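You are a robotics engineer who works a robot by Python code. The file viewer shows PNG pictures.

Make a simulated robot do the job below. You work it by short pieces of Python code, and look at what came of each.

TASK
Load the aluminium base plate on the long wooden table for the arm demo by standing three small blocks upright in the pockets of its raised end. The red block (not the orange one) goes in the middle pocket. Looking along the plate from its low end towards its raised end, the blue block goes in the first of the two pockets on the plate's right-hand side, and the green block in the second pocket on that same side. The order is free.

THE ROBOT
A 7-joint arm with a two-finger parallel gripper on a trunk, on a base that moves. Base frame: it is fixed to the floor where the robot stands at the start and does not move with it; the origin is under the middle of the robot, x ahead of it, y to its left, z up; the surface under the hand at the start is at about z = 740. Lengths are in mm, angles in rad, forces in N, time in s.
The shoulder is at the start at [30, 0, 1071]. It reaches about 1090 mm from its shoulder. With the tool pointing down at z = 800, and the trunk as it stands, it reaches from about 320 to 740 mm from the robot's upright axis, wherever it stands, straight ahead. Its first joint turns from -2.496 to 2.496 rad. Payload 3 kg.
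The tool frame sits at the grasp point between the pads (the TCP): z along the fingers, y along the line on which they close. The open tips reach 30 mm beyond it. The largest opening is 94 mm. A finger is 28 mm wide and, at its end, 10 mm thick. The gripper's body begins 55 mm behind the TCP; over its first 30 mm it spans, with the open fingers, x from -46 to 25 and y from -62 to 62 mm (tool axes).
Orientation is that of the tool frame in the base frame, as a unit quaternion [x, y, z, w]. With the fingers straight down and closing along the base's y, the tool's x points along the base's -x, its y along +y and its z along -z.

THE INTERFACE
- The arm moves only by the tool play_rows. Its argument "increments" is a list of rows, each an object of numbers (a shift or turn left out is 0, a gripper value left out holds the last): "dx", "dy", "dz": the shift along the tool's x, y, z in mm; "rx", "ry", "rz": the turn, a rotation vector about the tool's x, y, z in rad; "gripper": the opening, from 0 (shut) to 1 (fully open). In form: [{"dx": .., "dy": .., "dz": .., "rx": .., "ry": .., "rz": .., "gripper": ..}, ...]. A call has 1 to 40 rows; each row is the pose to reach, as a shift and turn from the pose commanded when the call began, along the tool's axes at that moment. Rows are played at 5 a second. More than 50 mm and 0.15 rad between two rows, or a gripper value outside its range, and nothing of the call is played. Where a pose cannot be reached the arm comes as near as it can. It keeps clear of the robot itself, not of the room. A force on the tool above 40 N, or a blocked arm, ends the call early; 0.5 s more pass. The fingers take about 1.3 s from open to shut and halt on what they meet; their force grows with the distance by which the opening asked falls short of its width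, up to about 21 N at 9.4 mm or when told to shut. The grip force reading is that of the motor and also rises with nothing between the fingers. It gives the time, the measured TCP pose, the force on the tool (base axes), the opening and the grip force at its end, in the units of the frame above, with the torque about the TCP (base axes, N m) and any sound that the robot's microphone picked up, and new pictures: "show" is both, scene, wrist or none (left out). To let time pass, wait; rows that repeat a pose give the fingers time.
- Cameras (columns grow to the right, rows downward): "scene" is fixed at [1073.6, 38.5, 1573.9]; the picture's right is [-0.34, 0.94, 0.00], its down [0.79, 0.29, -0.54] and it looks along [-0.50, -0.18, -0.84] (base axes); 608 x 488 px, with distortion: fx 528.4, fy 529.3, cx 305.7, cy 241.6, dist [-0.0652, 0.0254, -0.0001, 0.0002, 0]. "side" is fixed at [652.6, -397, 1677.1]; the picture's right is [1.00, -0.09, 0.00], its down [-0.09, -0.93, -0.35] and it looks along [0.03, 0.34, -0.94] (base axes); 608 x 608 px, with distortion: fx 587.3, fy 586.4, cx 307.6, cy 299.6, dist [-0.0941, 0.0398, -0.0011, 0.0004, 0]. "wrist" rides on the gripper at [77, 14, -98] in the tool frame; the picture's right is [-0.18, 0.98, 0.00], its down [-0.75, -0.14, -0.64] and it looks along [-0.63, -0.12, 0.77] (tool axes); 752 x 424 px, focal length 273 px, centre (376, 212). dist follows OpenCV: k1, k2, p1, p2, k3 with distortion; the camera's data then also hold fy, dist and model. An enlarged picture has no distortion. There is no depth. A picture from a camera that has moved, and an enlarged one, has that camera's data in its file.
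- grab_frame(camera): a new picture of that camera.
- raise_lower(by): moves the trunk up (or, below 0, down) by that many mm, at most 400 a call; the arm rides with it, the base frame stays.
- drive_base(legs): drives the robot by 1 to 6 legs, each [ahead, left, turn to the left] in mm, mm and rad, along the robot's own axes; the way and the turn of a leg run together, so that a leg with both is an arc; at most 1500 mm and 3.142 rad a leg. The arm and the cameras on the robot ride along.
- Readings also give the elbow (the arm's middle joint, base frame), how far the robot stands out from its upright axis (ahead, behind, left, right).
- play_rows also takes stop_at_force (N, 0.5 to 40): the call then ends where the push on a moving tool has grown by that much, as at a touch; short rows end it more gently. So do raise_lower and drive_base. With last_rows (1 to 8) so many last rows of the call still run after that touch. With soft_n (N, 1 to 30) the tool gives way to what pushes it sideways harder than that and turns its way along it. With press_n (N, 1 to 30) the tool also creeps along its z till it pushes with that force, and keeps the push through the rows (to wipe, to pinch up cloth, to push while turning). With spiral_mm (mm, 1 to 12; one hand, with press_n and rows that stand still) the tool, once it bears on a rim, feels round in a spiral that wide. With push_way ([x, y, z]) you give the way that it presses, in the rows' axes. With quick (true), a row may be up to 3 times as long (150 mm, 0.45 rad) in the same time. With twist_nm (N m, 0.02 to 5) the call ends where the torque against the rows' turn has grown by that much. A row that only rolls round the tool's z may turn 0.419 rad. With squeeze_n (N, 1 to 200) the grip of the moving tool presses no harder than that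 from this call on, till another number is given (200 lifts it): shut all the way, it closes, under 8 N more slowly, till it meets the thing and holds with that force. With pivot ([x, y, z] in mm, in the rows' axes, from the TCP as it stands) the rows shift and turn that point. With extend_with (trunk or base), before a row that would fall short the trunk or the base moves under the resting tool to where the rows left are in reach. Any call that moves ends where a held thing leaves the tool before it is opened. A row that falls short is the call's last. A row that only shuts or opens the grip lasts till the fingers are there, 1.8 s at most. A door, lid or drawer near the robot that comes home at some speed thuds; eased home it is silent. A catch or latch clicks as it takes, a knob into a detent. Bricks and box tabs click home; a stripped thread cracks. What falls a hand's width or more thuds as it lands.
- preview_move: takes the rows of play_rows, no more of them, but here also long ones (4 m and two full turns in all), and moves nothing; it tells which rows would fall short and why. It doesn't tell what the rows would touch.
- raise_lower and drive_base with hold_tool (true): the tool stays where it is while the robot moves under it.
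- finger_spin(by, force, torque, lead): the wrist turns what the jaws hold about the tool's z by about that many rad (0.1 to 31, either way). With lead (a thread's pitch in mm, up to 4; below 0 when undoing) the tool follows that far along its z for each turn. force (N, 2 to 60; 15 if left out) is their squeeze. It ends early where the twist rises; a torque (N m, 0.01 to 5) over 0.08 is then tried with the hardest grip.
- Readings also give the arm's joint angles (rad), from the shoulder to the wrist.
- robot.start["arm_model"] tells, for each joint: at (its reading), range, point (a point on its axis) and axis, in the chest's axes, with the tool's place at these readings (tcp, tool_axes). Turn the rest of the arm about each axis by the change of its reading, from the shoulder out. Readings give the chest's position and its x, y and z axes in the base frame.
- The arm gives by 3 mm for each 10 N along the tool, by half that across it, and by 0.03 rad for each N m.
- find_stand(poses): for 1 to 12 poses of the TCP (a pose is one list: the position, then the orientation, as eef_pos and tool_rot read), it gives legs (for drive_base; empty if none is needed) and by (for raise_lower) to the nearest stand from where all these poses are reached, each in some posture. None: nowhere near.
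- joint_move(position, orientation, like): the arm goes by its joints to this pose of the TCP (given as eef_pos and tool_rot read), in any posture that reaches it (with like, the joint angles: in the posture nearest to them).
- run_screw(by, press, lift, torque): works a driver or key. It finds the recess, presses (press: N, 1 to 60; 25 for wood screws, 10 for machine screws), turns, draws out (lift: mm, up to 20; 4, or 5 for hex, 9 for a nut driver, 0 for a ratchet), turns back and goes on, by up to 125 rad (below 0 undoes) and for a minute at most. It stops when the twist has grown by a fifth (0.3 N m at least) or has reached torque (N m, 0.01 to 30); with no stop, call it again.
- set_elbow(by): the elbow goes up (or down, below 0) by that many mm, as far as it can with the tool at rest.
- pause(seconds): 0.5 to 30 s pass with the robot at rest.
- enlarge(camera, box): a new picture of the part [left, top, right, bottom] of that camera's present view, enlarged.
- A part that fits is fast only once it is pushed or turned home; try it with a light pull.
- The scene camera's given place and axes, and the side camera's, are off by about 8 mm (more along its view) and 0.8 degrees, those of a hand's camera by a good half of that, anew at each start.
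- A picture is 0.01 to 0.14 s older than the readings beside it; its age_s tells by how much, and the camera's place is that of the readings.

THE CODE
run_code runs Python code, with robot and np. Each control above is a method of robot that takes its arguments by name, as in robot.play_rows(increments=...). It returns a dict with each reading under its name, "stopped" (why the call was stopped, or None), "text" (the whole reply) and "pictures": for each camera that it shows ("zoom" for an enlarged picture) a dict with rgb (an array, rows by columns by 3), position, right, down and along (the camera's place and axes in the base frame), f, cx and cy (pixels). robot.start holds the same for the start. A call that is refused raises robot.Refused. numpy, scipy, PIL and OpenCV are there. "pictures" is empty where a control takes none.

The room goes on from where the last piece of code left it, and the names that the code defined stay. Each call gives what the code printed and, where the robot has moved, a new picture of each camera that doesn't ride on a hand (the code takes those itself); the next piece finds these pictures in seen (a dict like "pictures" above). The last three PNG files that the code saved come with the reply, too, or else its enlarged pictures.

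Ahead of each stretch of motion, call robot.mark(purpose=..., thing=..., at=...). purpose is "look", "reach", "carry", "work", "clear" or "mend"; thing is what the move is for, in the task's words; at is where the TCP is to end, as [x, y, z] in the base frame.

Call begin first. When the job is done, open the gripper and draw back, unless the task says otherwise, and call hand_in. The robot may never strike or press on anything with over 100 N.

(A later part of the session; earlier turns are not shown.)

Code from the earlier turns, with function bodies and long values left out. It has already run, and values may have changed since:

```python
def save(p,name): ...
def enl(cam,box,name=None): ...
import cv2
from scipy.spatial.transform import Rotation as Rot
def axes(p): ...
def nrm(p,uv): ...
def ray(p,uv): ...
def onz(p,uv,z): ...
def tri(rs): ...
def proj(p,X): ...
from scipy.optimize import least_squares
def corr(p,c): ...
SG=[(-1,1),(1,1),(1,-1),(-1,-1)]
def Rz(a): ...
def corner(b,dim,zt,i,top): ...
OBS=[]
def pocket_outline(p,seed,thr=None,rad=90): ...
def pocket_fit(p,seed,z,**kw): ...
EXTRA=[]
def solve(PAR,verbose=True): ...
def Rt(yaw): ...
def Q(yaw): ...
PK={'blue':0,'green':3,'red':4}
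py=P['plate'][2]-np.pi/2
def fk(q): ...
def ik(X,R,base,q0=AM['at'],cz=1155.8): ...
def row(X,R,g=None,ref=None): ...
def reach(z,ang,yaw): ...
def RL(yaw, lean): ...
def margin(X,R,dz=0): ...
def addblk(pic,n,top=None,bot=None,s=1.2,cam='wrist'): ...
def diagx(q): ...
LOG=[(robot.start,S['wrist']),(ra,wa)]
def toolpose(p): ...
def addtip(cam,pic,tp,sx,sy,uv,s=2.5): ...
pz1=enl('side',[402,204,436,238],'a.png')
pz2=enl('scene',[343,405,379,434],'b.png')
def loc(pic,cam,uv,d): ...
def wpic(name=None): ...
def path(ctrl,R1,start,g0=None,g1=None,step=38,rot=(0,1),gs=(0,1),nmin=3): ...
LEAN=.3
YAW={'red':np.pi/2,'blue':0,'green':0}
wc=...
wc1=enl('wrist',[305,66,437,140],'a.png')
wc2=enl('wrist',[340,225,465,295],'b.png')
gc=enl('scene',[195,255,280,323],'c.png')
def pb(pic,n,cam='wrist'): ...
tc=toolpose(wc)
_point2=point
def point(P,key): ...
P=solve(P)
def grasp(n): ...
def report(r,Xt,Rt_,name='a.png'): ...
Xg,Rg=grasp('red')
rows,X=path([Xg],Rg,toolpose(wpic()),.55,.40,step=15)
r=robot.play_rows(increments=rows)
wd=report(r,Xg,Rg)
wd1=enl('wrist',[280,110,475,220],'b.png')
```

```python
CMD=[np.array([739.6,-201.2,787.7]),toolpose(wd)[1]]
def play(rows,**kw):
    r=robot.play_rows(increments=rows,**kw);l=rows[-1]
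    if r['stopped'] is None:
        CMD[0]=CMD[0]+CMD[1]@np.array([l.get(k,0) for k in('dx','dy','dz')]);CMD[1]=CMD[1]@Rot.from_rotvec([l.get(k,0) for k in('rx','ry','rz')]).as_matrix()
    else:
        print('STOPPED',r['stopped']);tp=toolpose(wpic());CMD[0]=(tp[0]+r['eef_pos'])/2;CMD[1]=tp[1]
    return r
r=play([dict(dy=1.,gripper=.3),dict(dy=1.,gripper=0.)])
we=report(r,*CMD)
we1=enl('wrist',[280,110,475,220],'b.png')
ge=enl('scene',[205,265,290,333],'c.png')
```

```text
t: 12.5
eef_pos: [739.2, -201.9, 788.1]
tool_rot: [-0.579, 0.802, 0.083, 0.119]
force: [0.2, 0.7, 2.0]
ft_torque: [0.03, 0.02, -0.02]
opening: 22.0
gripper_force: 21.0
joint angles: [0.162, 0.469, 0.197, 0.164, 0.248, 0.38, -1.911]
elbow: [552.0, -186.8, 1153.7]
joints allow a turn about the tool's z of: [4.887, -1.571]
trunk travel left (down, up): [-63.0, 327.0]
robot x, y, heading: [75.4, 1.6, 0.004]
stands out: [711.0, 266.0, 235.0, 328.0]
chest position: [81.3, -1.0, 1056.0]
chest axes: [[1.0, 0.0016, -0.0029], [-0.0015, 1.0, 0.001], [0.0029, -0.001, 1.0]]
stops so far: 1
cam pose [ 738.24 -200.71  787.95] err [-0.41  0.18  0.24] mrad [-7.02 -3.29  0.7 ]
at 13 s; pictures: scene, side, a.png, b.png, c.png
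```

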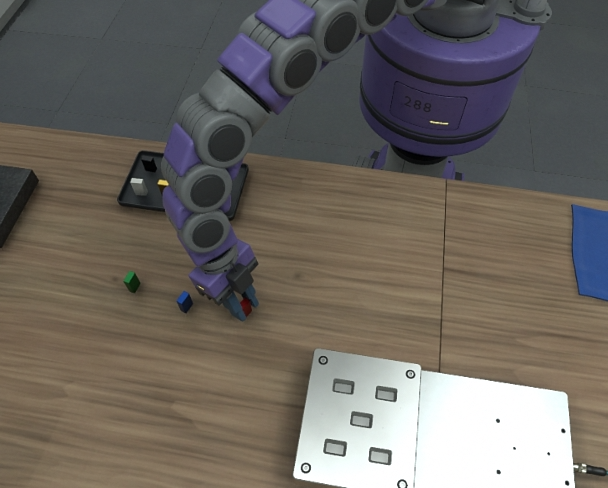

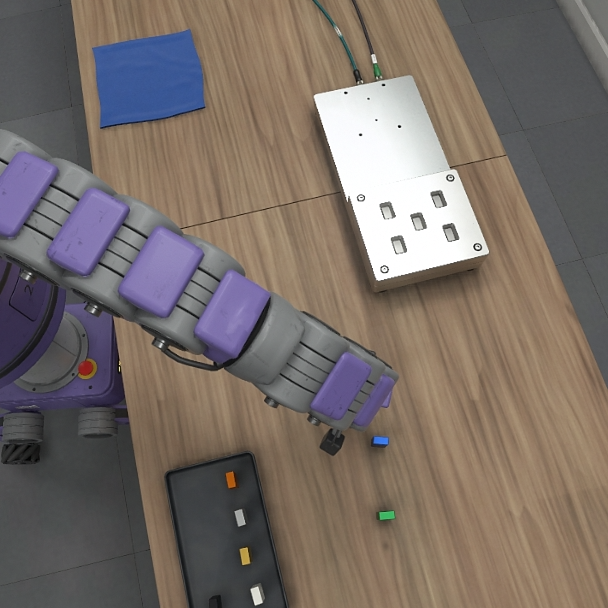

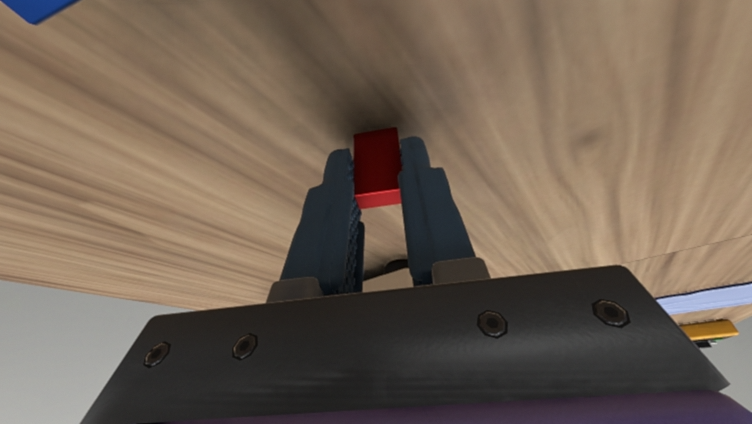

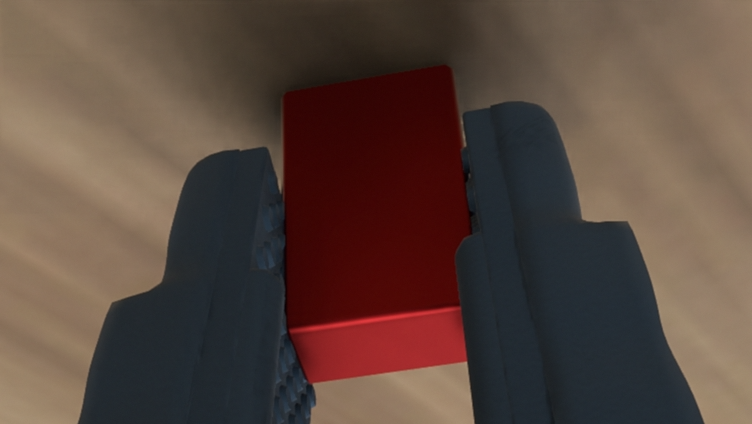

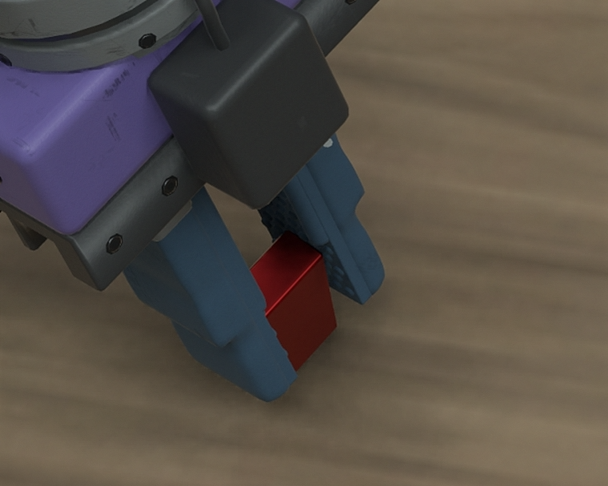

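```python
def fused(r,p):
    tp=toolpose(p);return (tp[0]+np.array(r['eef_pos'])+CMD[0])/3,Rot.from_matrix([tp[1],Rot.from_quat(r['tool_rot']).as_matrix()]).mean().as_matrix()
def inhand(n,tp):
    t=tp[1].T@(np.array([*P[n][:2],P['zt'][0]])-tp[0]);print('in hand',t);t[1]=0
    up=tp[1].T@[0,0,1.];lean=np.arctan2(-up[0],-up[2]);print('lean',lean)
    return t,lean
HT,HL=inhand('red',fused(r,we))
def place(n,h):
    R=RL(P['plate'][2]-np.pi/2+YAW[n],HL);return point(P,('pock',PK[n]))+[0,0,h]-R@HT,R
Xp,Rp_=place('red',12)
rows,X=path([CMD[0]+[0,0,115],Xp+[0,0,45],Xp],Rp_,CMD,rot=(.1,.88))
print(X)
t=robot.preview_move(increments=rows)['text'];print(len(rows),t,Xp)
if t.startswith('every'):
    robot.mark(purpose='carry',thing='red block',at=[float(x) for x in place('red',-11)[0]])
    r=play(rows)
    wf=report(r,*CMD)
    wf1=enl('wrist',[280,90,475,200],'b.png')
    gf=enl('side',[369,171,469,271],'c.png')
```

```text
in hand [ 7.34  1.58 44.33]
lean 0.2921368950076808
[[ 738.65 -200.89  787.7 ]
 [ 738.68 -200.83  792.61]
 [ 739.13 -199.91  807.29]
 [ 741.34 -195.42  831.28]
 [ 747.91 -182.08  860.7 ]
 [ 759.03 -159.49  883.78]
 [ 772.83 -131.46  897.81]
 [ 787.68 -101.31  904.7 ]
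 [ 802.82  -70.56  906.76]
 [ 817.99  -39.75  906.46]
 [ 833.11   -9.06  903.58]
 [ 847.33   19.82  896.03]
 [ 856.47   38.39  883.27]
 [ 859.37   44.27  870.31]
 [ 859.56   44.66  865.43]]
14 every row is in reach [859.56  44.66 865.43]
t: 16.4
eef_pos: [860.7, 43.7, 865.5]
tool_rot: [-0.078, 0.986, 0.009, 0.148]
force: [-0.4, 0.0, -0.7]
ft_torque: [-0.04, 0.0, 0.01]
opening: 22.0
gripper_force: 21.2
joint angles: [-0.065, 0.438, 0.014, 0.157, 0.03, 0.3, -0.134]
elbow: [587.4, 22.3, 1202.1]
joints allow a turn about the tool's z of: [3.316, -2.967]
trunk travel left (down, up): [-63.0, 327.0]
robot x, y, heading: [75.4, 1.6, 0.004]
stands out: [811.0, 266.0, 236.0, 236.0]
chest position: [80.5, 2.4, 1053.8]
chest axes: [[1.0, 0.0015, -0.0034], [-0.0015, 1.0, -0.0007], [0.0034, 0.0007, 1.0]]
stops so far: 1
cam pose [861.41  45.51 866.44] err [1.85 0.85 1.01] mrad [-0.95 -4.94 -7.1 ]
at 16 s; pictures: scene, side, a.png, b.png, c.png
```

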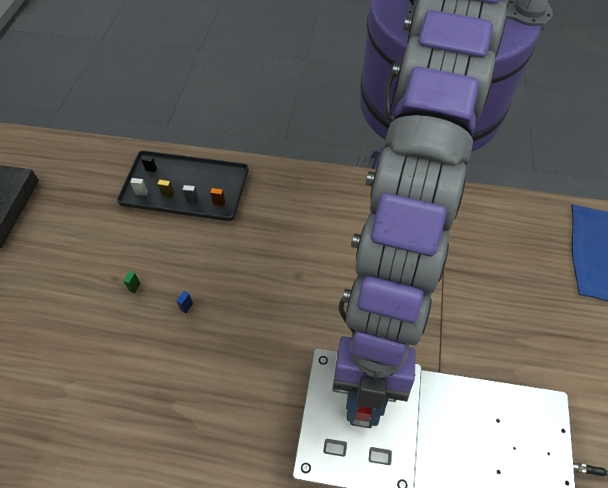

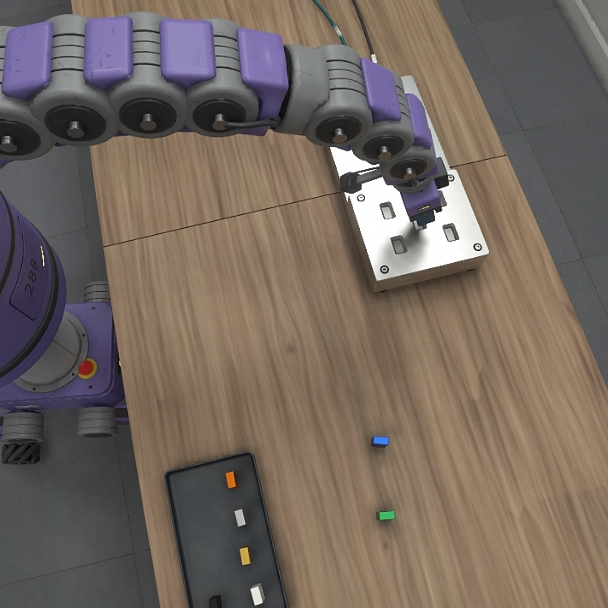

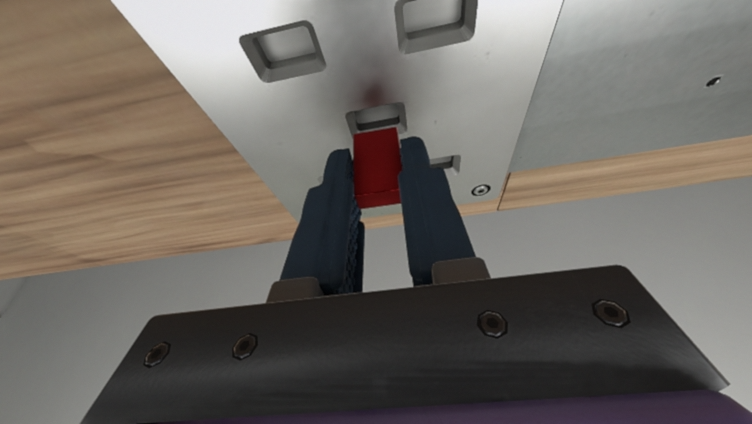

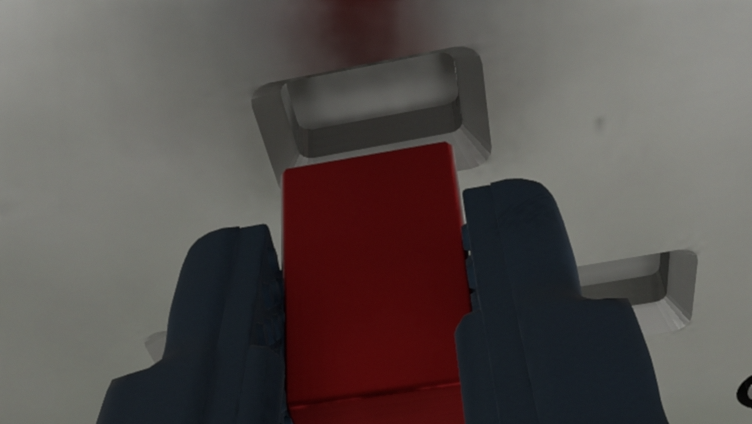

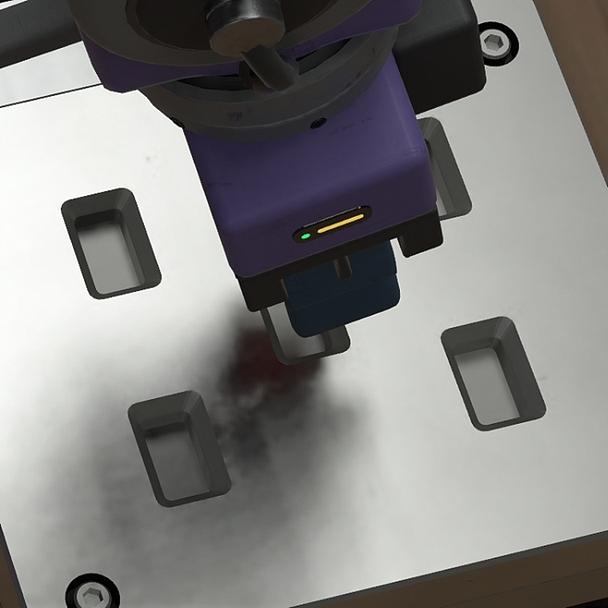

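```python
gf2=enl('scene',[338,394,388,434],'a.png')
wf2=enl('wrist',[225,0,495,152],'b.png')
wf3=enl('wrist',[400,140,525,210],'c.png')
tf=fused(r,wf)
def held(tp,n):
    c=tp[0]+tp[1]@HT; Rb=tp[1]@RL(YAW[n],HL).T
    return np.array([c+Rb@np.array([s[0]*P['dim'][0]/2,s[1]*P['dim'][1]/2,h*P['dim'][2]]) for h in(0,1) for s in SG])
def pcorn(i,P_=None):
    P_=P_ or P
    return np.array([point(P_,('pock',i))+Rz(P_['plate'][2])@np.array([s[0]*10.5,s[1]*16,0]) for s in SG])
print(held(tf,'red'))
print('scene',proj(corr(gf2,P['scene']),held(tf,'red')),proj(corr(gf2,P['scene']),pcorn(4)))
print('wrist',proj(corr(wf1,P['wrist']),held(toolpose(wf),'red')),proj(corr(wf1,P['wrist']),pcorn(4)))
print(proj(corr(wf2,P['wrist']),pcorn(3)),proj(corr(wf2,P['wrist']),pcorn(0)))
```

```text
[[870.26  57.22 821.24]
 [873.74  35.36 821.32]
 [862.67  33.6  821.26]
 [859.19  55.45 821.18]
 [870.04  57.32 860.39]
 [873.52  35.46 860.47]
 [862.46  33.7  860.41]
 [858.97  55.56 860.34]]
scene [[371.44 356.72]
 [186.54 322.33]
 [198.72 228.3 ]
 [382.17 262.15]
 [407.59 269.39]
 [214.07 233.68]
 [226.58 136.1 ]
 [418.51 171.23]] [[420.54 245.1 ]
 [402.51 420.7 ]
 [137.88 373.72]
 [159.7  199.47]]
wrist [[457.92 208.4 ]
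 [302.53 234.78]
 [283.35 173.81]
 [448.85 144.5 ]
 [490.48 437.83]
 [308.02 464.05]
 [285.75 409.84]
 [482.3  380.31]] [[467.08  29.26]
 [482.03 154.52]
 [271.23 192.43]
 [230.88  75.3 ]]
[[225.47  31.9 ]
 [276.84 180.89]
 [ 91.74 221.12]
 [ 12.71  83.95]] [[703.77 -85.12]
 [686.08  91.95]
 [474.92 137.84]
 [455.6  -24.4 ]]
at 16 s; pictures: a.png, b.png, c.png
```

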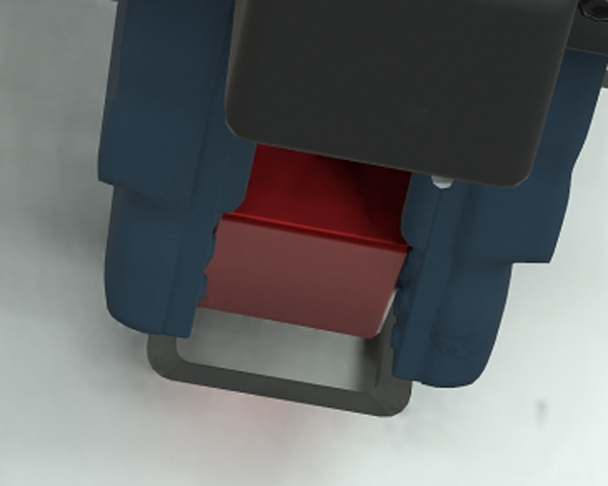

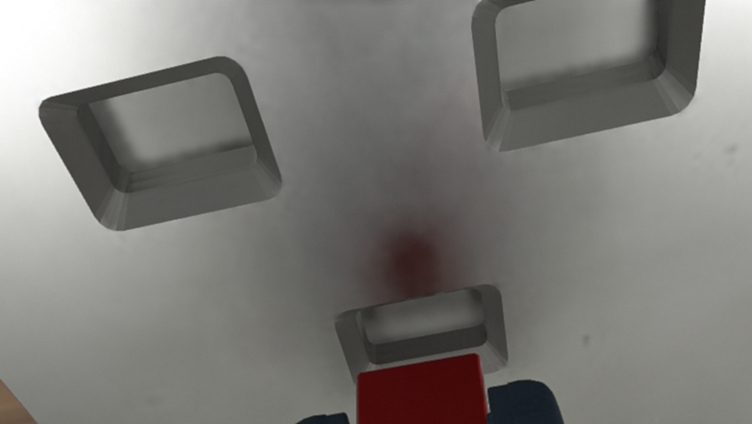

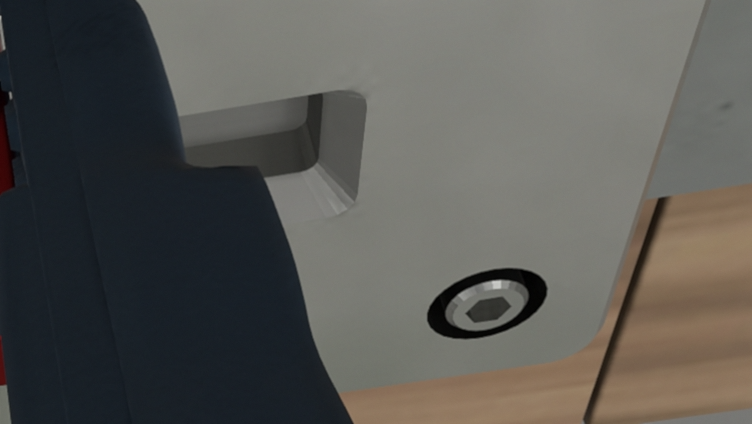

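```python
from scipy.ndimage import map_coordinates
EDG=[]
def pc(P,cam,pic):
    q=corr(pic,P[cam])
    return corr(q,P[pic['pose']]) if 'pose' in pic else q
def addedge(cam,pic,i,ax,sg,uv,w=4):
    uv=np.array(uv,float);q=corr(pic,P[cam]);X=onz(q,uv,P['plate'][3]);t=proj(q,X+Rz(P['plate'][2])[:,1-ax])[0]-uv;t/=np.linalg.norm(t);nn=np.array([-t[1],t[0]])
    g=cv2.GaussianBlur(pic['rgb'].astype(np.float32).mean(2),(0,0),1.)
    s=np.arange(-w,w+.01,.25);pts=uv+s[:,None,None]*nn+np.arange(-10,11)[None,:,None]*t
    pr=map_coordinates(g,[pts[...,1],pts[...,0]],order=3).mean(1);k=np.argmax(np.abs(np.gradient(pr)))
    print('edge',i,ax,sg,s[k],end='; ');EDG.append((cam,pic,i,ax,sg,uv+s[k]*nn))
def edgeres(P):
    out=[];cache={}
    for cam,pic,i,ax,sg,uv in EDG:
        if id(pic) not in cache: cache[id(pic)]=pc(P,cam,pic)
        l=Rz(P['plate'][2]).T@(onz(cache[id(pic)],uv,P['plate'][3])-point(P,('pock',i)));out.append((l[ax]-sg*P['ps'][ax])/.2)
    return out
EXTRA.append(edgeres);P['ps']=np.array([10.5,16.])
for a in [(3,0,-1,(130,77)),(3,1,1,(263,125)),(3,0,1,(195,214)),(3,1,-1,(70,170)),(0,1,-1,(478,80)),(0,0,1,(590,133)),(0,1,1,(700,50))]: addedge('wrist',wf2,*a)
for a in [(4,0,-1,(440,50)),(4,1,-1,(265,140)),(4,1,1,(487,105))]: addedge('wrist',wf1,*a)
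addedge('wrist',wf3,1,1,1,(363,145))
for a in [(4,0,1,(280,399)),(4,1,-1,(148,348))]: addedge('scene',gf2,*a)
for a in [(4,0,-1,(320,131)),(4,0,1,(300,357)),(4,1,-1,(142,220)),(4,1,1,(479,270))]: addedge('scene',pz2,*a)
for a in [(4,1,1,(255,183)),(4,1,-1,(340,436)),(4,0,-1,(206,330)),(4,0,1,(389,288))]: addedge('side',pz1,*a)
OBS.append(('wrist',wf3,('screw',1),(487,304),3.))
_point3=point
def point(P,key):
    if key[0]=='held':
        h=P[key[1]];s=SG[key[2]]
        return h[:3]+Rot.from_rotvec([h[4],h[5],0]).as_matrix()@Rz(h[3])@np.array([s[0]*P['dim'][0]/2,s[1]*P['dim'][1]/2,key[3]*P['dim'][2]])
    if key[0]=='tip2': return _point3(P,key)+P.get('tposC',0)
    return _point3(P,key)
def addheld(nm,cam,pic,L,s=2.):
    for i,top,uv in L: OBS.append((cam,pic,('held',nm,i,top),np.array(uv,float),s))
P['hred']=np.r_[held(tf,'red')[:4].mean(0),py,0,0];EXTRA.append(lambda P:P['hred'][4:]/.01)
addheld('hred','wrist',wf1,[(2,0,(283,170)),(3,0,(451,141)),(2,1,(286,407))])
addheld('hred','scene',gf2,[(0,0,(378,341)),(0,1,(412,248)),(1,1,(218,214))])
P['poseF']=np.zeros(6)
for p in (wf1,wf2,wf3):p['pose']='poseF'
P['poseD']=np.zeros(6);wd1['pose']='poseD'
addblk(wd1,'red',{0:(498,356),1:(312,384),2:(290,330),3:(491,301)},{2:(286,92),3:(455,62)},2)
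P['tposC']=np.zeros(3);EXTRA.append(lambda P:P['tposC']/1.)
def solve(PAR,verbose=True,show=None):
    ks=list(PAR); ns=[len(PAR[k]) for k in ks]
    def un(x): return dict(zip(ks,np.split(x,np.cumsum(ns)[:-1])))
    def res(x):
        P=un(x); r=[]; cache={}
        for cam,pic,key,uv,s in OBS:
            if id(pic) not in cache: cache[id(pic)]=pc(P,cam,pic)
            r+=list((proj(cache[id(pic)],point(P,key))[0]-uv)/s)
        for cam,k in (('scene',1),('side',1),('wrist',.55)):
            r+=list(P[cam]/(k*np.array([.009,.009,.009,5,5,12])))
        for k in ks:
            if k.startswith('pose'): r+=list(P[k]/np.array([.002,.002,.002,1,1,1]))
        r.append((P['zt'][0]-740)/5)
        for f in EXTRA: r+=list(f(P))
        return np.array(r)
    s=least_squares(res,np.concatenate([np.array(PAR[k],float) for k in ks]),x_scale='jac',loss='soft_l1',f_scale=1.5,max_nfev=12)
    P=un(s.x)
    print('\nrms',np.sqrt(np.mean(s.fun**2)))
    for k in (show or ks): print(k,np.array2string(P[k],precision=4))
    for i,o in enumerate(OBS):
        if np.abs(s.fun[2*i:2*i+2]).max()>2.5: print('out',o[0],[x for x in o[2] if not isinstance(x,np.ndarray)],s.fun[2*i:2*i+2])
    return P
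P=solve(P);print(np.array(edgeres(P)))
print('block - pocket',P['hred'][:3]-point(P,('pock',4)),P['hred'][3]-P['plate'][2]+np.pi/2)
```

```text
edge 3 0 -1 0.0; edge 3 1 1 -0.5; edge 3 0 1 1.0; edge 3 1 -1 2.0; edge 0 1 -1 1.25; edge 0 0 1 -0.25; edge 0 1 1 0.25; edge 4 0 -1 -1.0; edge 4 1 -1 2.25; edge 4 1 1 0.5; edge 1 1 1 0.75; edge 4 0 1 0.0; edge 4 1 -1 1.25; edge 4 0 -1 0.75; edge 4 0 1 0.5; edge 4 1 -1 0.5; edge 4 1 1 -0.5; edge 4 1 1 -0.25; edge 4 1 -1 0.25; edge 4 0 -1 -1.0; edge 4 0 1 -0.5; 
rms 0.7529667886509015
scene [  0.004    0.0048   0.0091  -4.1191  -7.1765 -11.4269]
side [-0.0042 -0.0112 -0.0041  0.5552 -6.1015  9.2855]
wrist [ 0.0012  0.0039 -0.0003 -1.7478  0.967  12.1244]
red [ 739.5003 -195.2499   -0.3212]
blue [ 762.8492 -297.5739   -0.1716]
green [ 758.7506 -404.3837   -0.009 ]
dim [22.1893 11.1998 39.1746]
zt [743.4502]
plate [865.7608  45.9341   0.1654 809.015 ]
sc [79.252  66.9195]
pk [44.4921 32.1285]
ztray [787.319]
or [ 537.7731 -336.1441]
gr [ 548.6767 -390.0971]
ye [ 552.8085 -442.6044]
tip [13.7318 47.7751 26.7013]
dzs [-1.2778]
pose0 [-0.0002  0.0006 -0.0007  0.3217 -0.0306 -0.1034]
poseA [ 0.0006  0.0003 -0.0001  0.1531 -0.1153 -0.3198]
poseB [-0.0003 -0.0004  0.0001 -0.1675 -0.0792 -0.5204]
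poseC [-0.0002  0.0001 -0.0004 -0.3915  0.1489  0.5838]
ps [10.5846 15.9744]
hred [865.0738  45.42   821.9156  -1.4121   0.002   -0.0091]
poseF [ 0.0002 -0.     -0.0004 -1.1592 -0.896  -0.9894]
poseD [ 0.0001  0.0004 -0.      0.9293 -0.354   0.4554]
tposC [ 0.3535 -0.2471 -0.0851]
out wrist ['blk', 'red', 0, 1] [2.71 0.5 ]
out scene ['screw', 0] [3.05 2.9 ]
out scene ['screw', 1] [2.19 4.5 ]
out scene ['screw', 2] [2.72 2.74]
out scene ['screw', 3] [3.47 2.18]
out side ['pock', 1] [-3.69  0.67]
out scene ['pock', 1] [ 0.62 -4.06]
[ 0.54 -0.47 -0.36 -0.49 -0.22  1.18 -0.02 -1.44  1.23  1.5   0.06 -0.33  1.38  0.11 -0.45  0.97  1.33  0.69  0.17 -0.72 -1.12]
block - pocket [-0.69 -0.51 12.9 ] -0.006720886077389521
at 16 s; pictures: none, as the robot has not moved
```

```python
def insert(nm,i,over=1.8):
    d=point(P,('pock',i))-P[nm][:3];dy=P['plate'][2]-np.pi/2-P[nm][3];D=-d[2]+11
    zs=[.18*D,.42*D,.62*D,D-5.5,D-3,D-1.4,D-.3,D+.7,D+over]
    R1=Rz(dy)@CMD[1];sh=np.r_[d[:2],0]+(CMD[1]-R1)@HT
    rows=[row(CMD[0]+sh*min(1,(k+1)/2)-[0,0,z],Rz(dy*min(1,(k+1)/2))@CMD[1]) for k,z in enumerate(zs)]
    z0=CMD[0][2];r=play(rows,stop_at_force=4);print('planned',D,'went',z0-CMD[0][2]);return r
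r=insert('hred',4)
wg=report(r,*CMD,name=None)
wg1=enl('wrist',[280,90,475,200],'b.png')
gg=enl('scene',[338,394,388,434],'c.png')
```

```text
planned 23.900601394901628 went 25.700601394901582
t: 18.3
eef_pos: [862.3, 43.8, 842.2]
tool_rot: [-0.082, 0.986, 0.009, 0.148]
force: [0.8, -1.6, 2.4]
ft_torque: [0.01, 0.01, 0.02]
opening: 22.0
gripper_force: 20.8
joint angles: [-0.063, 0.454, 0.012, 0.154, 0.035, 0.29, -0.147]
elbow: [595.1, 24.4, 1182.3]
joints allow a turn about the tool's z of: [3.316, -2.967]
trunk travel left (down, up): [-63.0, 327.0]
robot x, y, heading: [75.5, 1.6, 0.004]
stands out: [812.0, 266.0, 236.0, 236.0]
chest position: [80.1, 2.6, 1053.9]
chest axes: [[1.0, 0.0014, -0.003], [-0.0015, 1.0, -0.0008], [0.003, 0.0008, 1.0]]
stops so far: 1
cam pose [860.9   44.7  842.75] err [ 0.65 -0.43  3.02] mrad [-1.43 -5.1  -5.83]
at 18 s; pictures: scene, side, b.png, c.png
```

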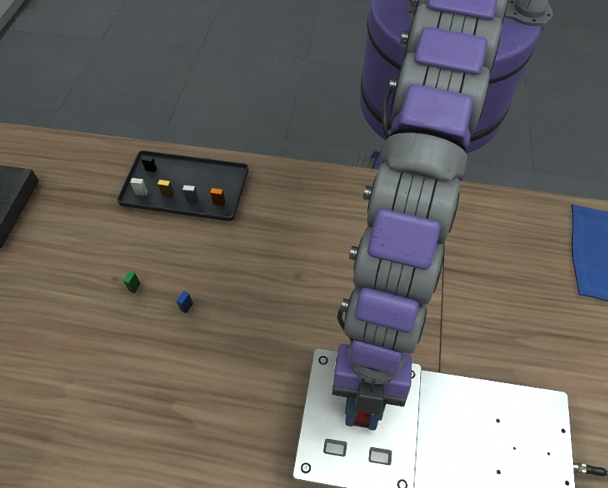

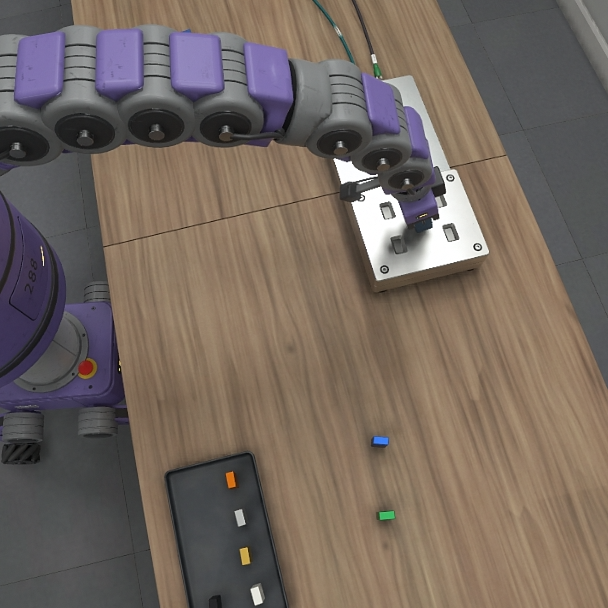

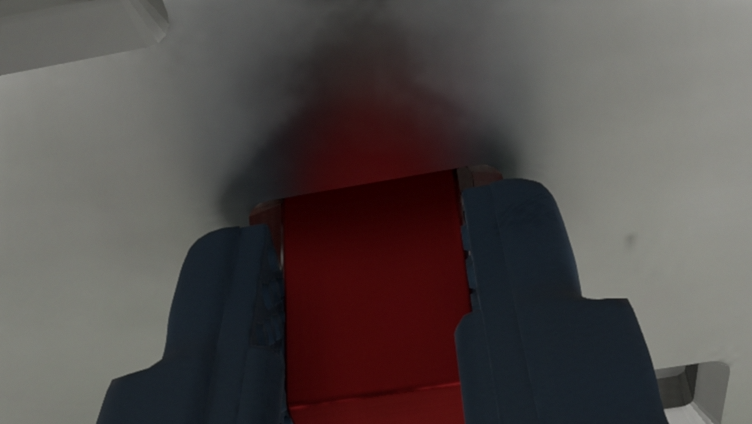

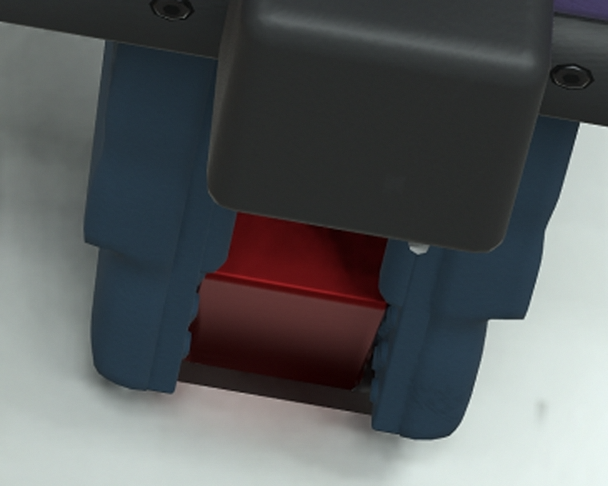

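```python
robot.mark(purpose='clear',thing='red block',at=[float(x) for x in CMD[0]])
r=play([dict(gripper=.38)]);print(r['opening'],r['force'])
Xg,Rg=grasp('blue');pre=Xg+[0,0,40]
rows,X=path([CMD[0]+[0,0,45],CMD[0]+[-3,-8,85],pre+[0,0,75],pre],Rg,CMD,rot=(.2,.9))
print(X)
t=robot.preview_move(increments=rows)['text'];print(len(rows),t,pre)
if t.startswith('every') and r['opening']>32:
    robot.mark(purpose='reach',thing='blue block',at=[float(x) for x in Xg])
    r=play(rows)
    wh=report(r,*CMD)
    wh1=enl('wrist',[300,62,450,147],'b.png');pb(wh1,'blue')
    gh=enl('scene',[135,250,220,318],'c.png');pb(gh,'blue','scene')
```

```text
35.9 [-0.1, 0.4, 0.0]
[[ 860.25   45.14  839.73]
 [ 860.25   45.13  843.96]
 [ 860.19   44.98  856.66]
 [ 859.89   44.18  877.81]
 [ 858.41   40.12  906.95]
 [ 848.63    7.75  916.29]
 [ 838.35  -26.69  917.85]
 [ 828.08  -61.17  917.52]
 [ 817.84  -95.63  916.22]
 [ 807.61 -130.07  914.31]
 [ 797.41 -164.43  911.27]
 [ 787.29 -198.54  905.98]
 [ 777.36 -231.99  897.3 ]
 [ 768.05 -263.33  883.11]
 [ 761.62 -284.99  864.2 ]
 [ 758.81 -294.46  845.63]
 [ 758.17 -296.62  833.16]
 [ 758.13 -296.76  828.93]]
17 every row is in reach [ 758.13 -296.76  828.93]
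t: 23.4
eef_pos: [756.6, -298.1, 830.1]
tool_rot: [0.087, 0.985, -0.016, 0.15]
force: [1.0, -0.2, 0.5]
ft_torque: [-0.02, 0.0, 0.01]
opening: 35.9
gripper_force: 0.1
joint angles: [0.183, 0.417, 0.216, 0.218, -0.012, 0.236, -0.429]
elbow: [526.7, -199.1, 1197.7]
joints allow a turn about the tool's z of: [3.491, -2.618]
trunk travel left (down, up): [-63.0, 327.0]
robot x, y, heading: [75.4, 1.6, 0.004]
stands out: [707.0, 266.0, 235.0, 353.0]
chest position: [80.5, -1.7, 1056.0]
chest axes: [[1.0, 0.0015, -0.0029], [-0.0015, 1.0, 0.0013], [0.0029, -0.0013, 1.0]]
stops so far: 1
cam pose [ 757.8  -296.43  830.25] err [-0.33  0.32  1.32] mrad [-0.9  -4.86 -3.12]
blue top [[414.0, 263.0], [445.0, 426.0], [347.0, 443.0], [303.0, 284.0]] bot [[391.0, 41.0], [421.0, 208.0], [335.0, 224.0], [295.0, 61.0]]
blue top [[389.0, 309.0], [334.0, 382.0], [296.0, 361.0], [351.0, 289.0]] bot [[418.0, 381.0], [365.0, 452.0], [329.0, 432.0], [382.0, 361.0]]
at 23 s; pictures: scene, side, a.png, b.png, c.png
```

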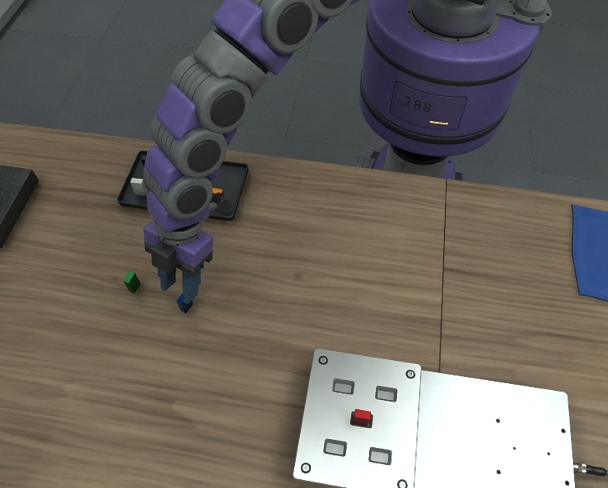

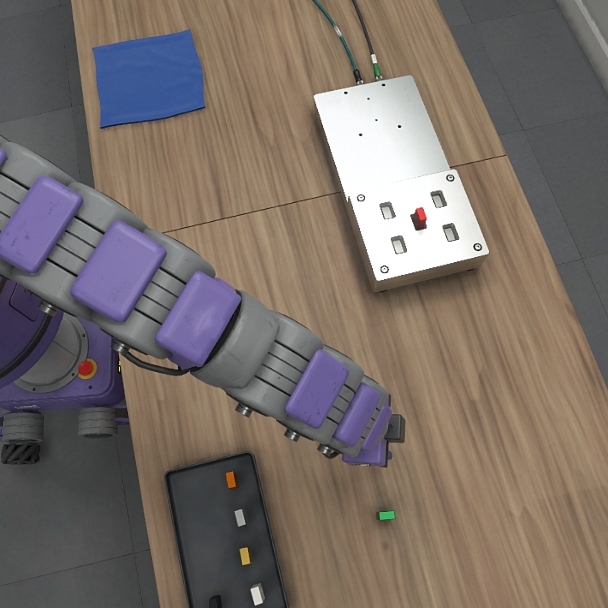

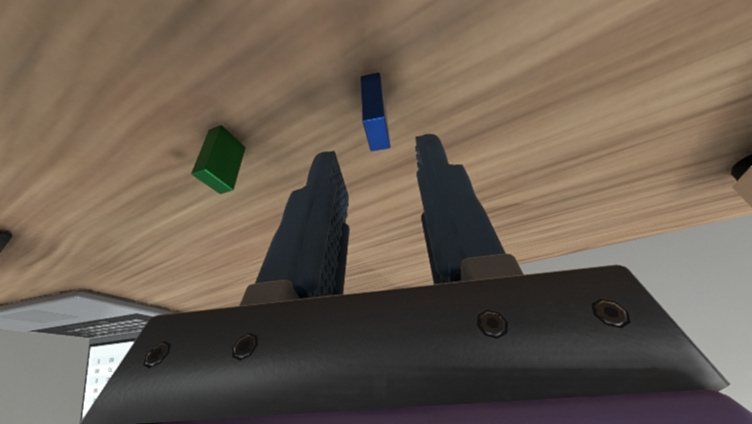

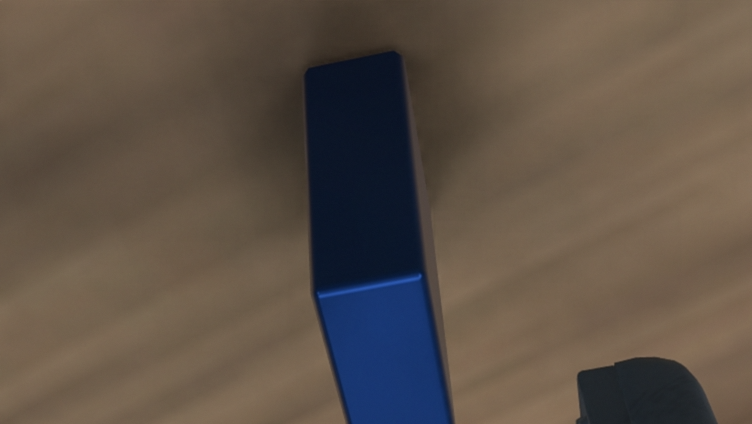

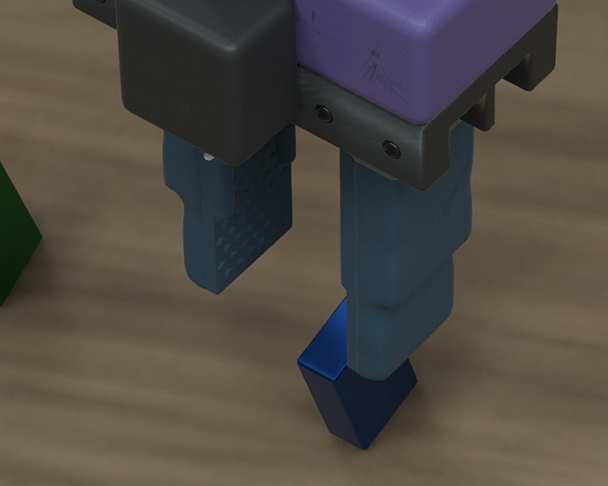

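```python
P['poseH']=np.zeros(6);wh1['pose']='poseH'
addblk(wh1,'blue',{0:(425,272),3:(313,294)},{0:(401,49),3:(304,69)},2)
P=solve(P,show=['wrist','blue','green','zt','plate','tip','poseH'])
def vispose(pic):
    a=corr(pic,P['wrist']);b=pc(P,'wrist',pic);dR=axes(b)@axes(a).T;tp=toolpose(pic)
    return b['position']+dR@(tp[0]-a['position']),dR@tp[1]
vp=vispose(wh1);print(vp[0],CMD[0])
Xg,Rg=grasp('blue');Xc=Xg-.7*(vp[0]-CMD[0]);print(Xg,Xc)
assert np.linalg.norm(Xc-Xg)<3
rows,X=path([Xc],Rg,CMD,.38,.26,step=15)
rows.append(dict(rows[-1],gripper=0.))
r=play(rows)
wi=report(r,*CMD,name=None)
wi1=enl('wrist',[280,110,475,220],'b.png');pb(wi1,'blue')
gi=enl('scene',[135,255,220,323],'c.png');pb(gi,'blue','scene')
```

```text
rms 0.7381899759442612
wrist [ 0.0005  0.0038  0.0001 -1.7421  0.0521 13.0121]
blue [ 763.6481 -297.3997   -0.1716]
green [ 759.4614 -404.4007   -0.0095]
zt [742.0802]
plate [867.0209  46.7122   0.1649 807.7478]
tip [13.7456 47.8112 27.9896]
poseH [ 0.0003 -0.0004 -0.0001 -0.5974 -0.659  -0.0656]
out wrist ['blk', 'red', 0, 1] [2.82 0.49]
out scene ['screw', 0] [3.08 2.81]
out scene ['screw', 1] [2.31 4.53]
out scene ['screw', 2] [2.72 2.78]
out scene ['screw', 3] [3.46 2.11]
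out side ['pock', 1] [-3.7   0.69]
out scene ['pock', 1] [ 0.71 -4.02]
[ 757.19 -296.86  829.67] [ 758.13 -296.76  828.93]
[ 758.56 -296.52  788.79] [ 759.22 -296.45  788.27]
t: 25.0
eef_pos: [758.6, -296.4, 789.4]
tool_rot: [0.087, 0.985, -0.017, 0.15]
force: [-0.2, 0.0, 0.0]
ft_torque: [-0.02, 0.02, 0.01]
opening: 11.0
gripper_force: 20.8
joint angles: [0.178, 0.449, 0.215, 0.208, 0.042, 0.222, -0.461]
elbow: [534.7, -197.3, 1163.9]
joints allow a turn about the tool's z of: [3.491, -2.967]
trunk travel left (down, up): [-63.0, 327.0]
robot x, y, heading: [75.4, 1.6, 0.004]
stands out: [709.0, 266.0, 235.0, 352.0]
chest position: [80.6, -1.7, 1056.0]
chest axes: [[1.0, 0.0015, -0.003], [-0.0015, 1.0, 0.0013], [0.003, -0.0013, 1.0]]
stops so far: 1
cam pose [ 758.9  -296.41  789.63] err [-0.31  0.04  1.36] mrad [-5.69 -3.13 -5.48]
blue top [[422.0, 260.0], [447.0, 374.0], [358.0, 387.0], [319.0, 276.0]] bot [[398.0, 20.0], [423.0, 147.0], [346.0, 160.0], [311.0, 36.0]]
blue top [[389.0, 274.0], [334.0, 347.0], [296.0, 326.0], [351.0, 254.0]] bot [[418.0, 346.0], [365.0, 417.0], [328.0, 396.0], [381.0, 326.0]]
at 25 s; pictures: scene, side, b.png, c.png
```

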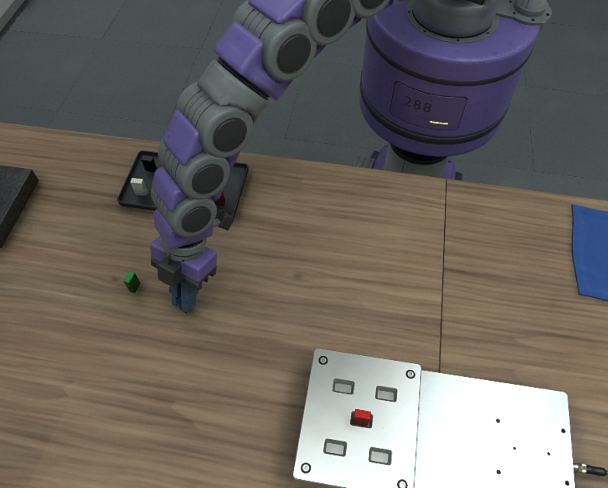

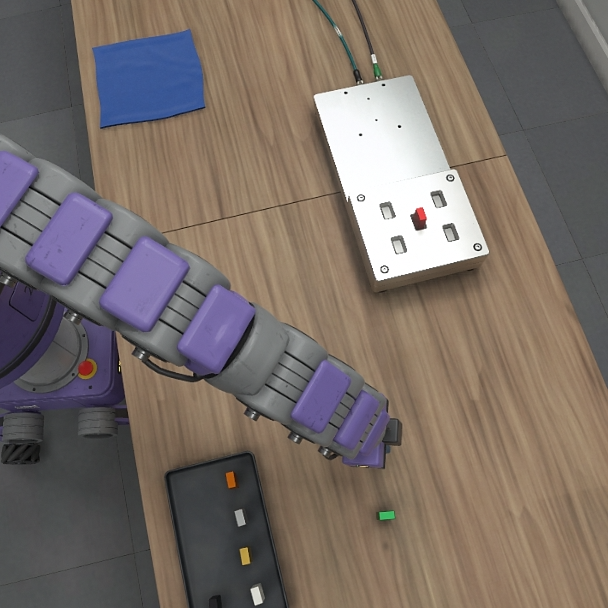

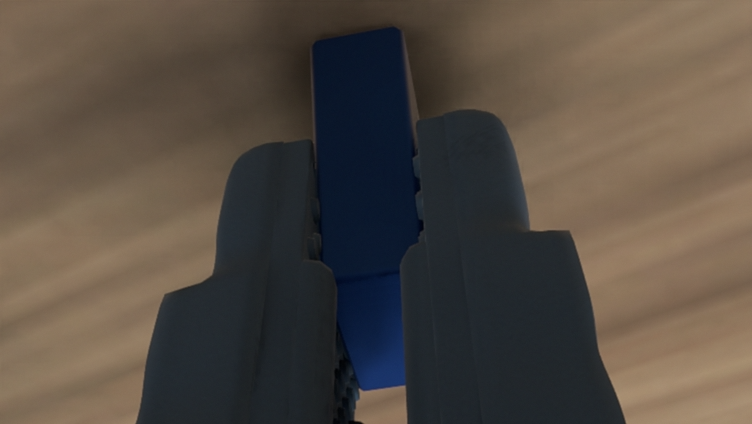

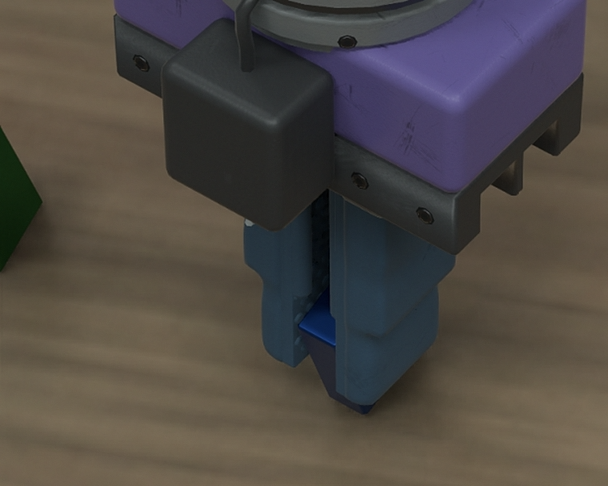

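```python
HT,HL=inhand('blue',fused(r,wi))
Xp,Rp_=place('blue',12)
rows,X=path([CMD[0]+[0,0,115],Xp+[0,0,50],Xp],Rp_,CMD,rot=(.1,.88))
t=robot.preview_move(increments=rows)['text'];print(len(rows),t,Xp)
if t.startswith('every'):
    robot.mark(purpose='carry',thing='blue block',at=[float(x) for x in place('blue',-11)[0]])
    r=play(rows)
    wj=report(r,*CMD,name=None);tj=fused(r,wj)
    wj1=enl('wrist',[280,70,475,180],'a.png')
    gj=enl('scene',[362,366,412,406],'b.png')
    sj=enl('side',[367,183,413,229],'c.png')
    for cam,p in (('wrist',wj1),('scene',gj),('side',sj)): print(cam,proj(corr(p,P[cam]),held(tj,'blue')).round().tolist(),proj(corr(p,P[cam]),pcorn(0)).round().tolist())
```

```text
in hand [ 9.43  0.16 46.32]
lean 0.30348753126977596
17 every row is in reach [816.96  75.92 866.77]
t: 29.6
eef_pos: [817.4, 75.2, 867.2]
tool_rot: [0.641, 0.752, -0.099, 0.119]
force: [1.0, -0.4, -0.6]
ft_torque: [-0.02, 0.0, -0.03]
opening: 10.9
gripper_force: 20.6
joint angles: [-0.145, 0.485, -0.056, 0.068, -0.298, 0.482, 1.71]
elbow: [590.3, 103.0, 1176.0]
joints allow a turn about the tool's z of: [1.396, -4.712]
trunk travel left (down, up): [-63.0, 327.0]
robot x, y, heading: [75.4, 1.6, 0.004]
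stands out: [794.0, 266.0, 236.0, 236.0]
chest position: [81.2, 0.9, 1054.2]
chest axes: [[1.0, 0.0015, -0.0034], [-0.0015, 1.0, -0.0014], [0.0034, 0.0014, 1.0]]
stops so far: 1
cam pose [817.4   75.34 867.66] err [ 0.44 -0.58  0.89] mrad [-7.15 -4.23 -5.12]
wrist [[397.0, 174.0], [421.0, 301.0], [344.0, 314.0], [310.0, 190.0], [423.0, 414.0], [446.0, 528.0], [357.0, 541.0], [319.0, 430.0]] [[258.0, 99.0], [418.0, 67.0], [447.0, 256.0], [313.0, 280.0]]
scene [[388.0, 363.0], [207.0, 331.0], [216.0, 241.0], [396.0, 273.0], [439.0, 264.0], [248.0, 230.0], [258.0, 138.0], [446.0, 171.0]] [[431.0, 270.0], [418.0, 437.0], [159.0, 392.0], [176.0, 227.0]]
side [[299.0, 236.0], [351.0, 388.0], [264.0, 407.0], [213.0, 255.0], [337.0, 71.0], [391.0, 228.0], [301.0, 248.0], [248.0, 91.0]] [[149.0, 275.0], [308.0, 238.0], [382.0, 455.0], [222.0, 492.0]]
at 30 s; pictures: scene, side, a.png, b.png, c.png
```

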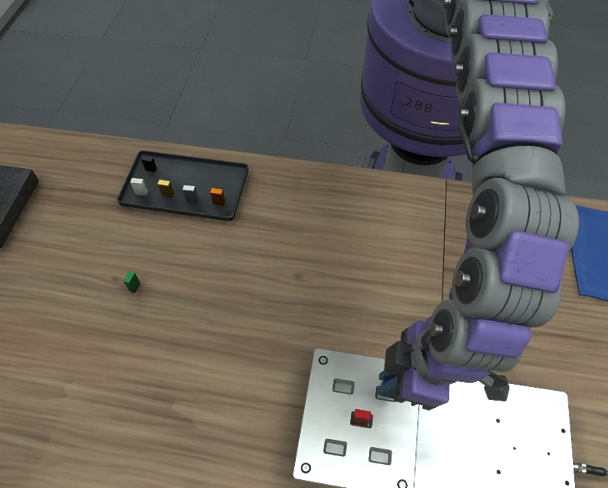

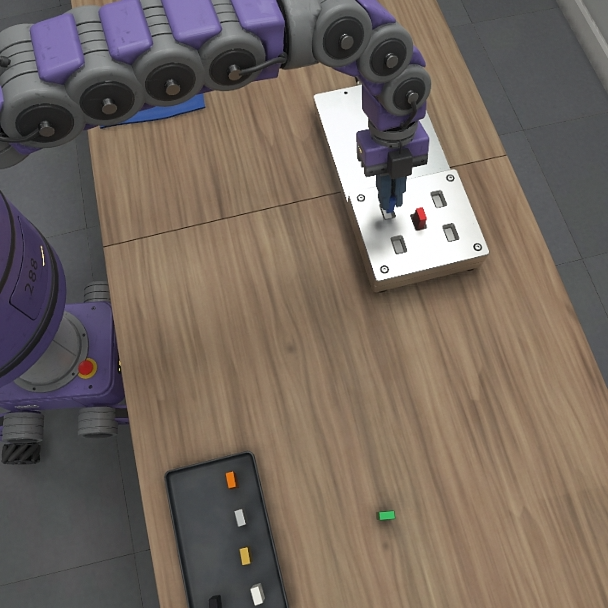

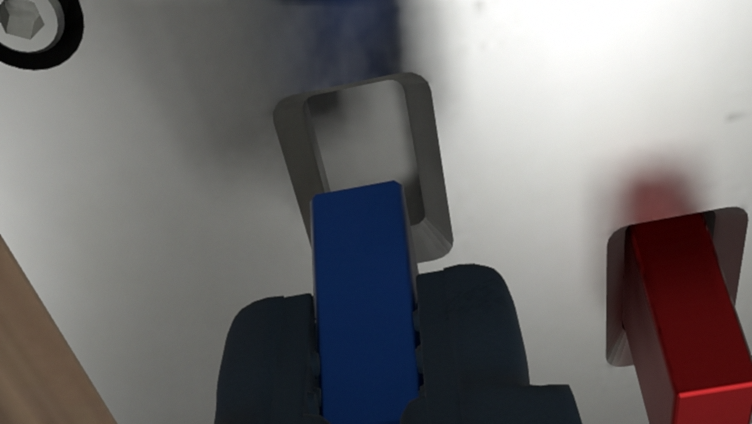

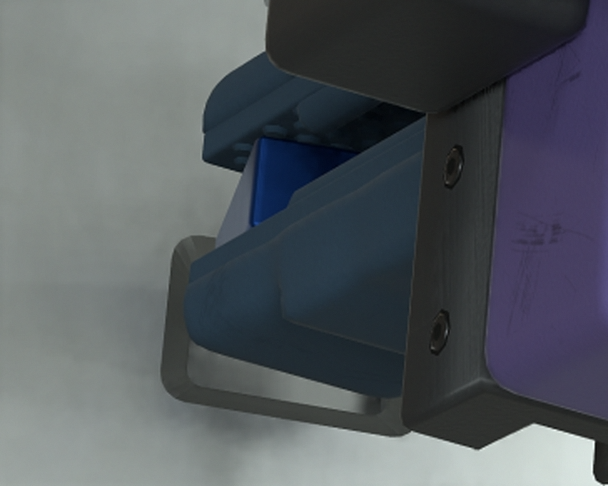

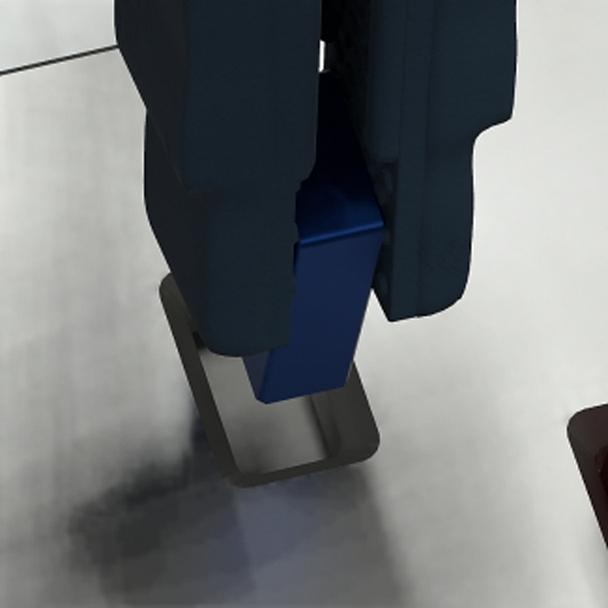

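```python
P['poseJ']=np.zeros(6);wj1['pose']='poseJ'
for a in [(0,0,-1,(285,163)),(0,0,1,(441,160)),(0,1,1,(298,94)),(4,0,-1,(607,295)),(4,1,1,(720,209))]: addedge('wrist',wj1,*a)
for a in [(0,0,1,(285,419)),(0,1,-1,(166,320))]: addedge('scene',gj,*a)
for a in [(0,0,-1,(172,330)),(0,0,1,(368,405)),(0,1,-1,(320,471))]: addedge('side',sj,*a)
P['hblue']=np.r_[held(tj,'blue')[:4].mean(0),py,0,0];EXTRA.append(lambda P:P['hblue'][4:]/.01)
addheld('hblue','wrist',wj1,[(0,0,(400,179)),(3,0,(312,197))])
addheld('hblue','scene',gj,[(2,1,(259,136)),(1,1,(249,228))])
addheld('hblue','side',sj,[(1,0,(346,386)),(2,0,(260,406)),(1,1,(385,223)),(2,1,(297,244))])
P=solve(P,show=['wrist','green','zt','plate','tip','poseJ','hblue']);print(np.array(edgeres(P))[-10:])
print('block - pocket',P['hblue'][:3]-point(P,('pock',0)),P['hblue'][3]-P['plate'][2]+np.pi/2)
```

```text
edge 0 0 -1 0.25; edge 0 0 1 0.0; edge 0 1 1 -0.75; edge 4 0 -1 -1.0; edge 4 1 1 -1.0; edge 0 0 1 -0.25; edge 0 1 -1 1.0; edge 0 0 -1 -1.25; edge 0 0 1 1.0; edge 0 1 -1 -0.25; 
rms 0.7430678289420902
wrist [ 0.0005  0.0034  0.0005 -1.7164  0.2332 12.8444]
green [ 759.4199 -404.5356   -0.0099]
zt [742.3443]
plate [867.1584  46.4564   0.1634 807.8452]
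tip [13.74   47.7921 27.7047]
poseJ [-0.0003 -0.0003  0.0004 -0.6904  0.21   -0.4948]
hblue [817.7861  70.0597 821.1104  -1.4074  -0.0104   0.0023]
out wrist ['blk', 'red', 0, 1] [2.81 0.49]
out scene ['screw', 0] [3.09 3.32]
out scene ['screw', 1] [1.97 4.41]
out scene ['screw', 2] [2.53 2.36]
out scene ['screw', 3] [3.49 2.32]
out side ['pock', 1] [-4.14  0.82]
out scene ['pock', 1] [ 0.3  -4.69]
[ 0.22  0.18 -0.15 -0.33  0.41  0.73 -0.27  1.18  0.93 -0.51]
block - pocket [-0.37 -0.93 13.27] 5.4440637256902846e-05
at 30 s; pictures: none, as the robot has not moved
```

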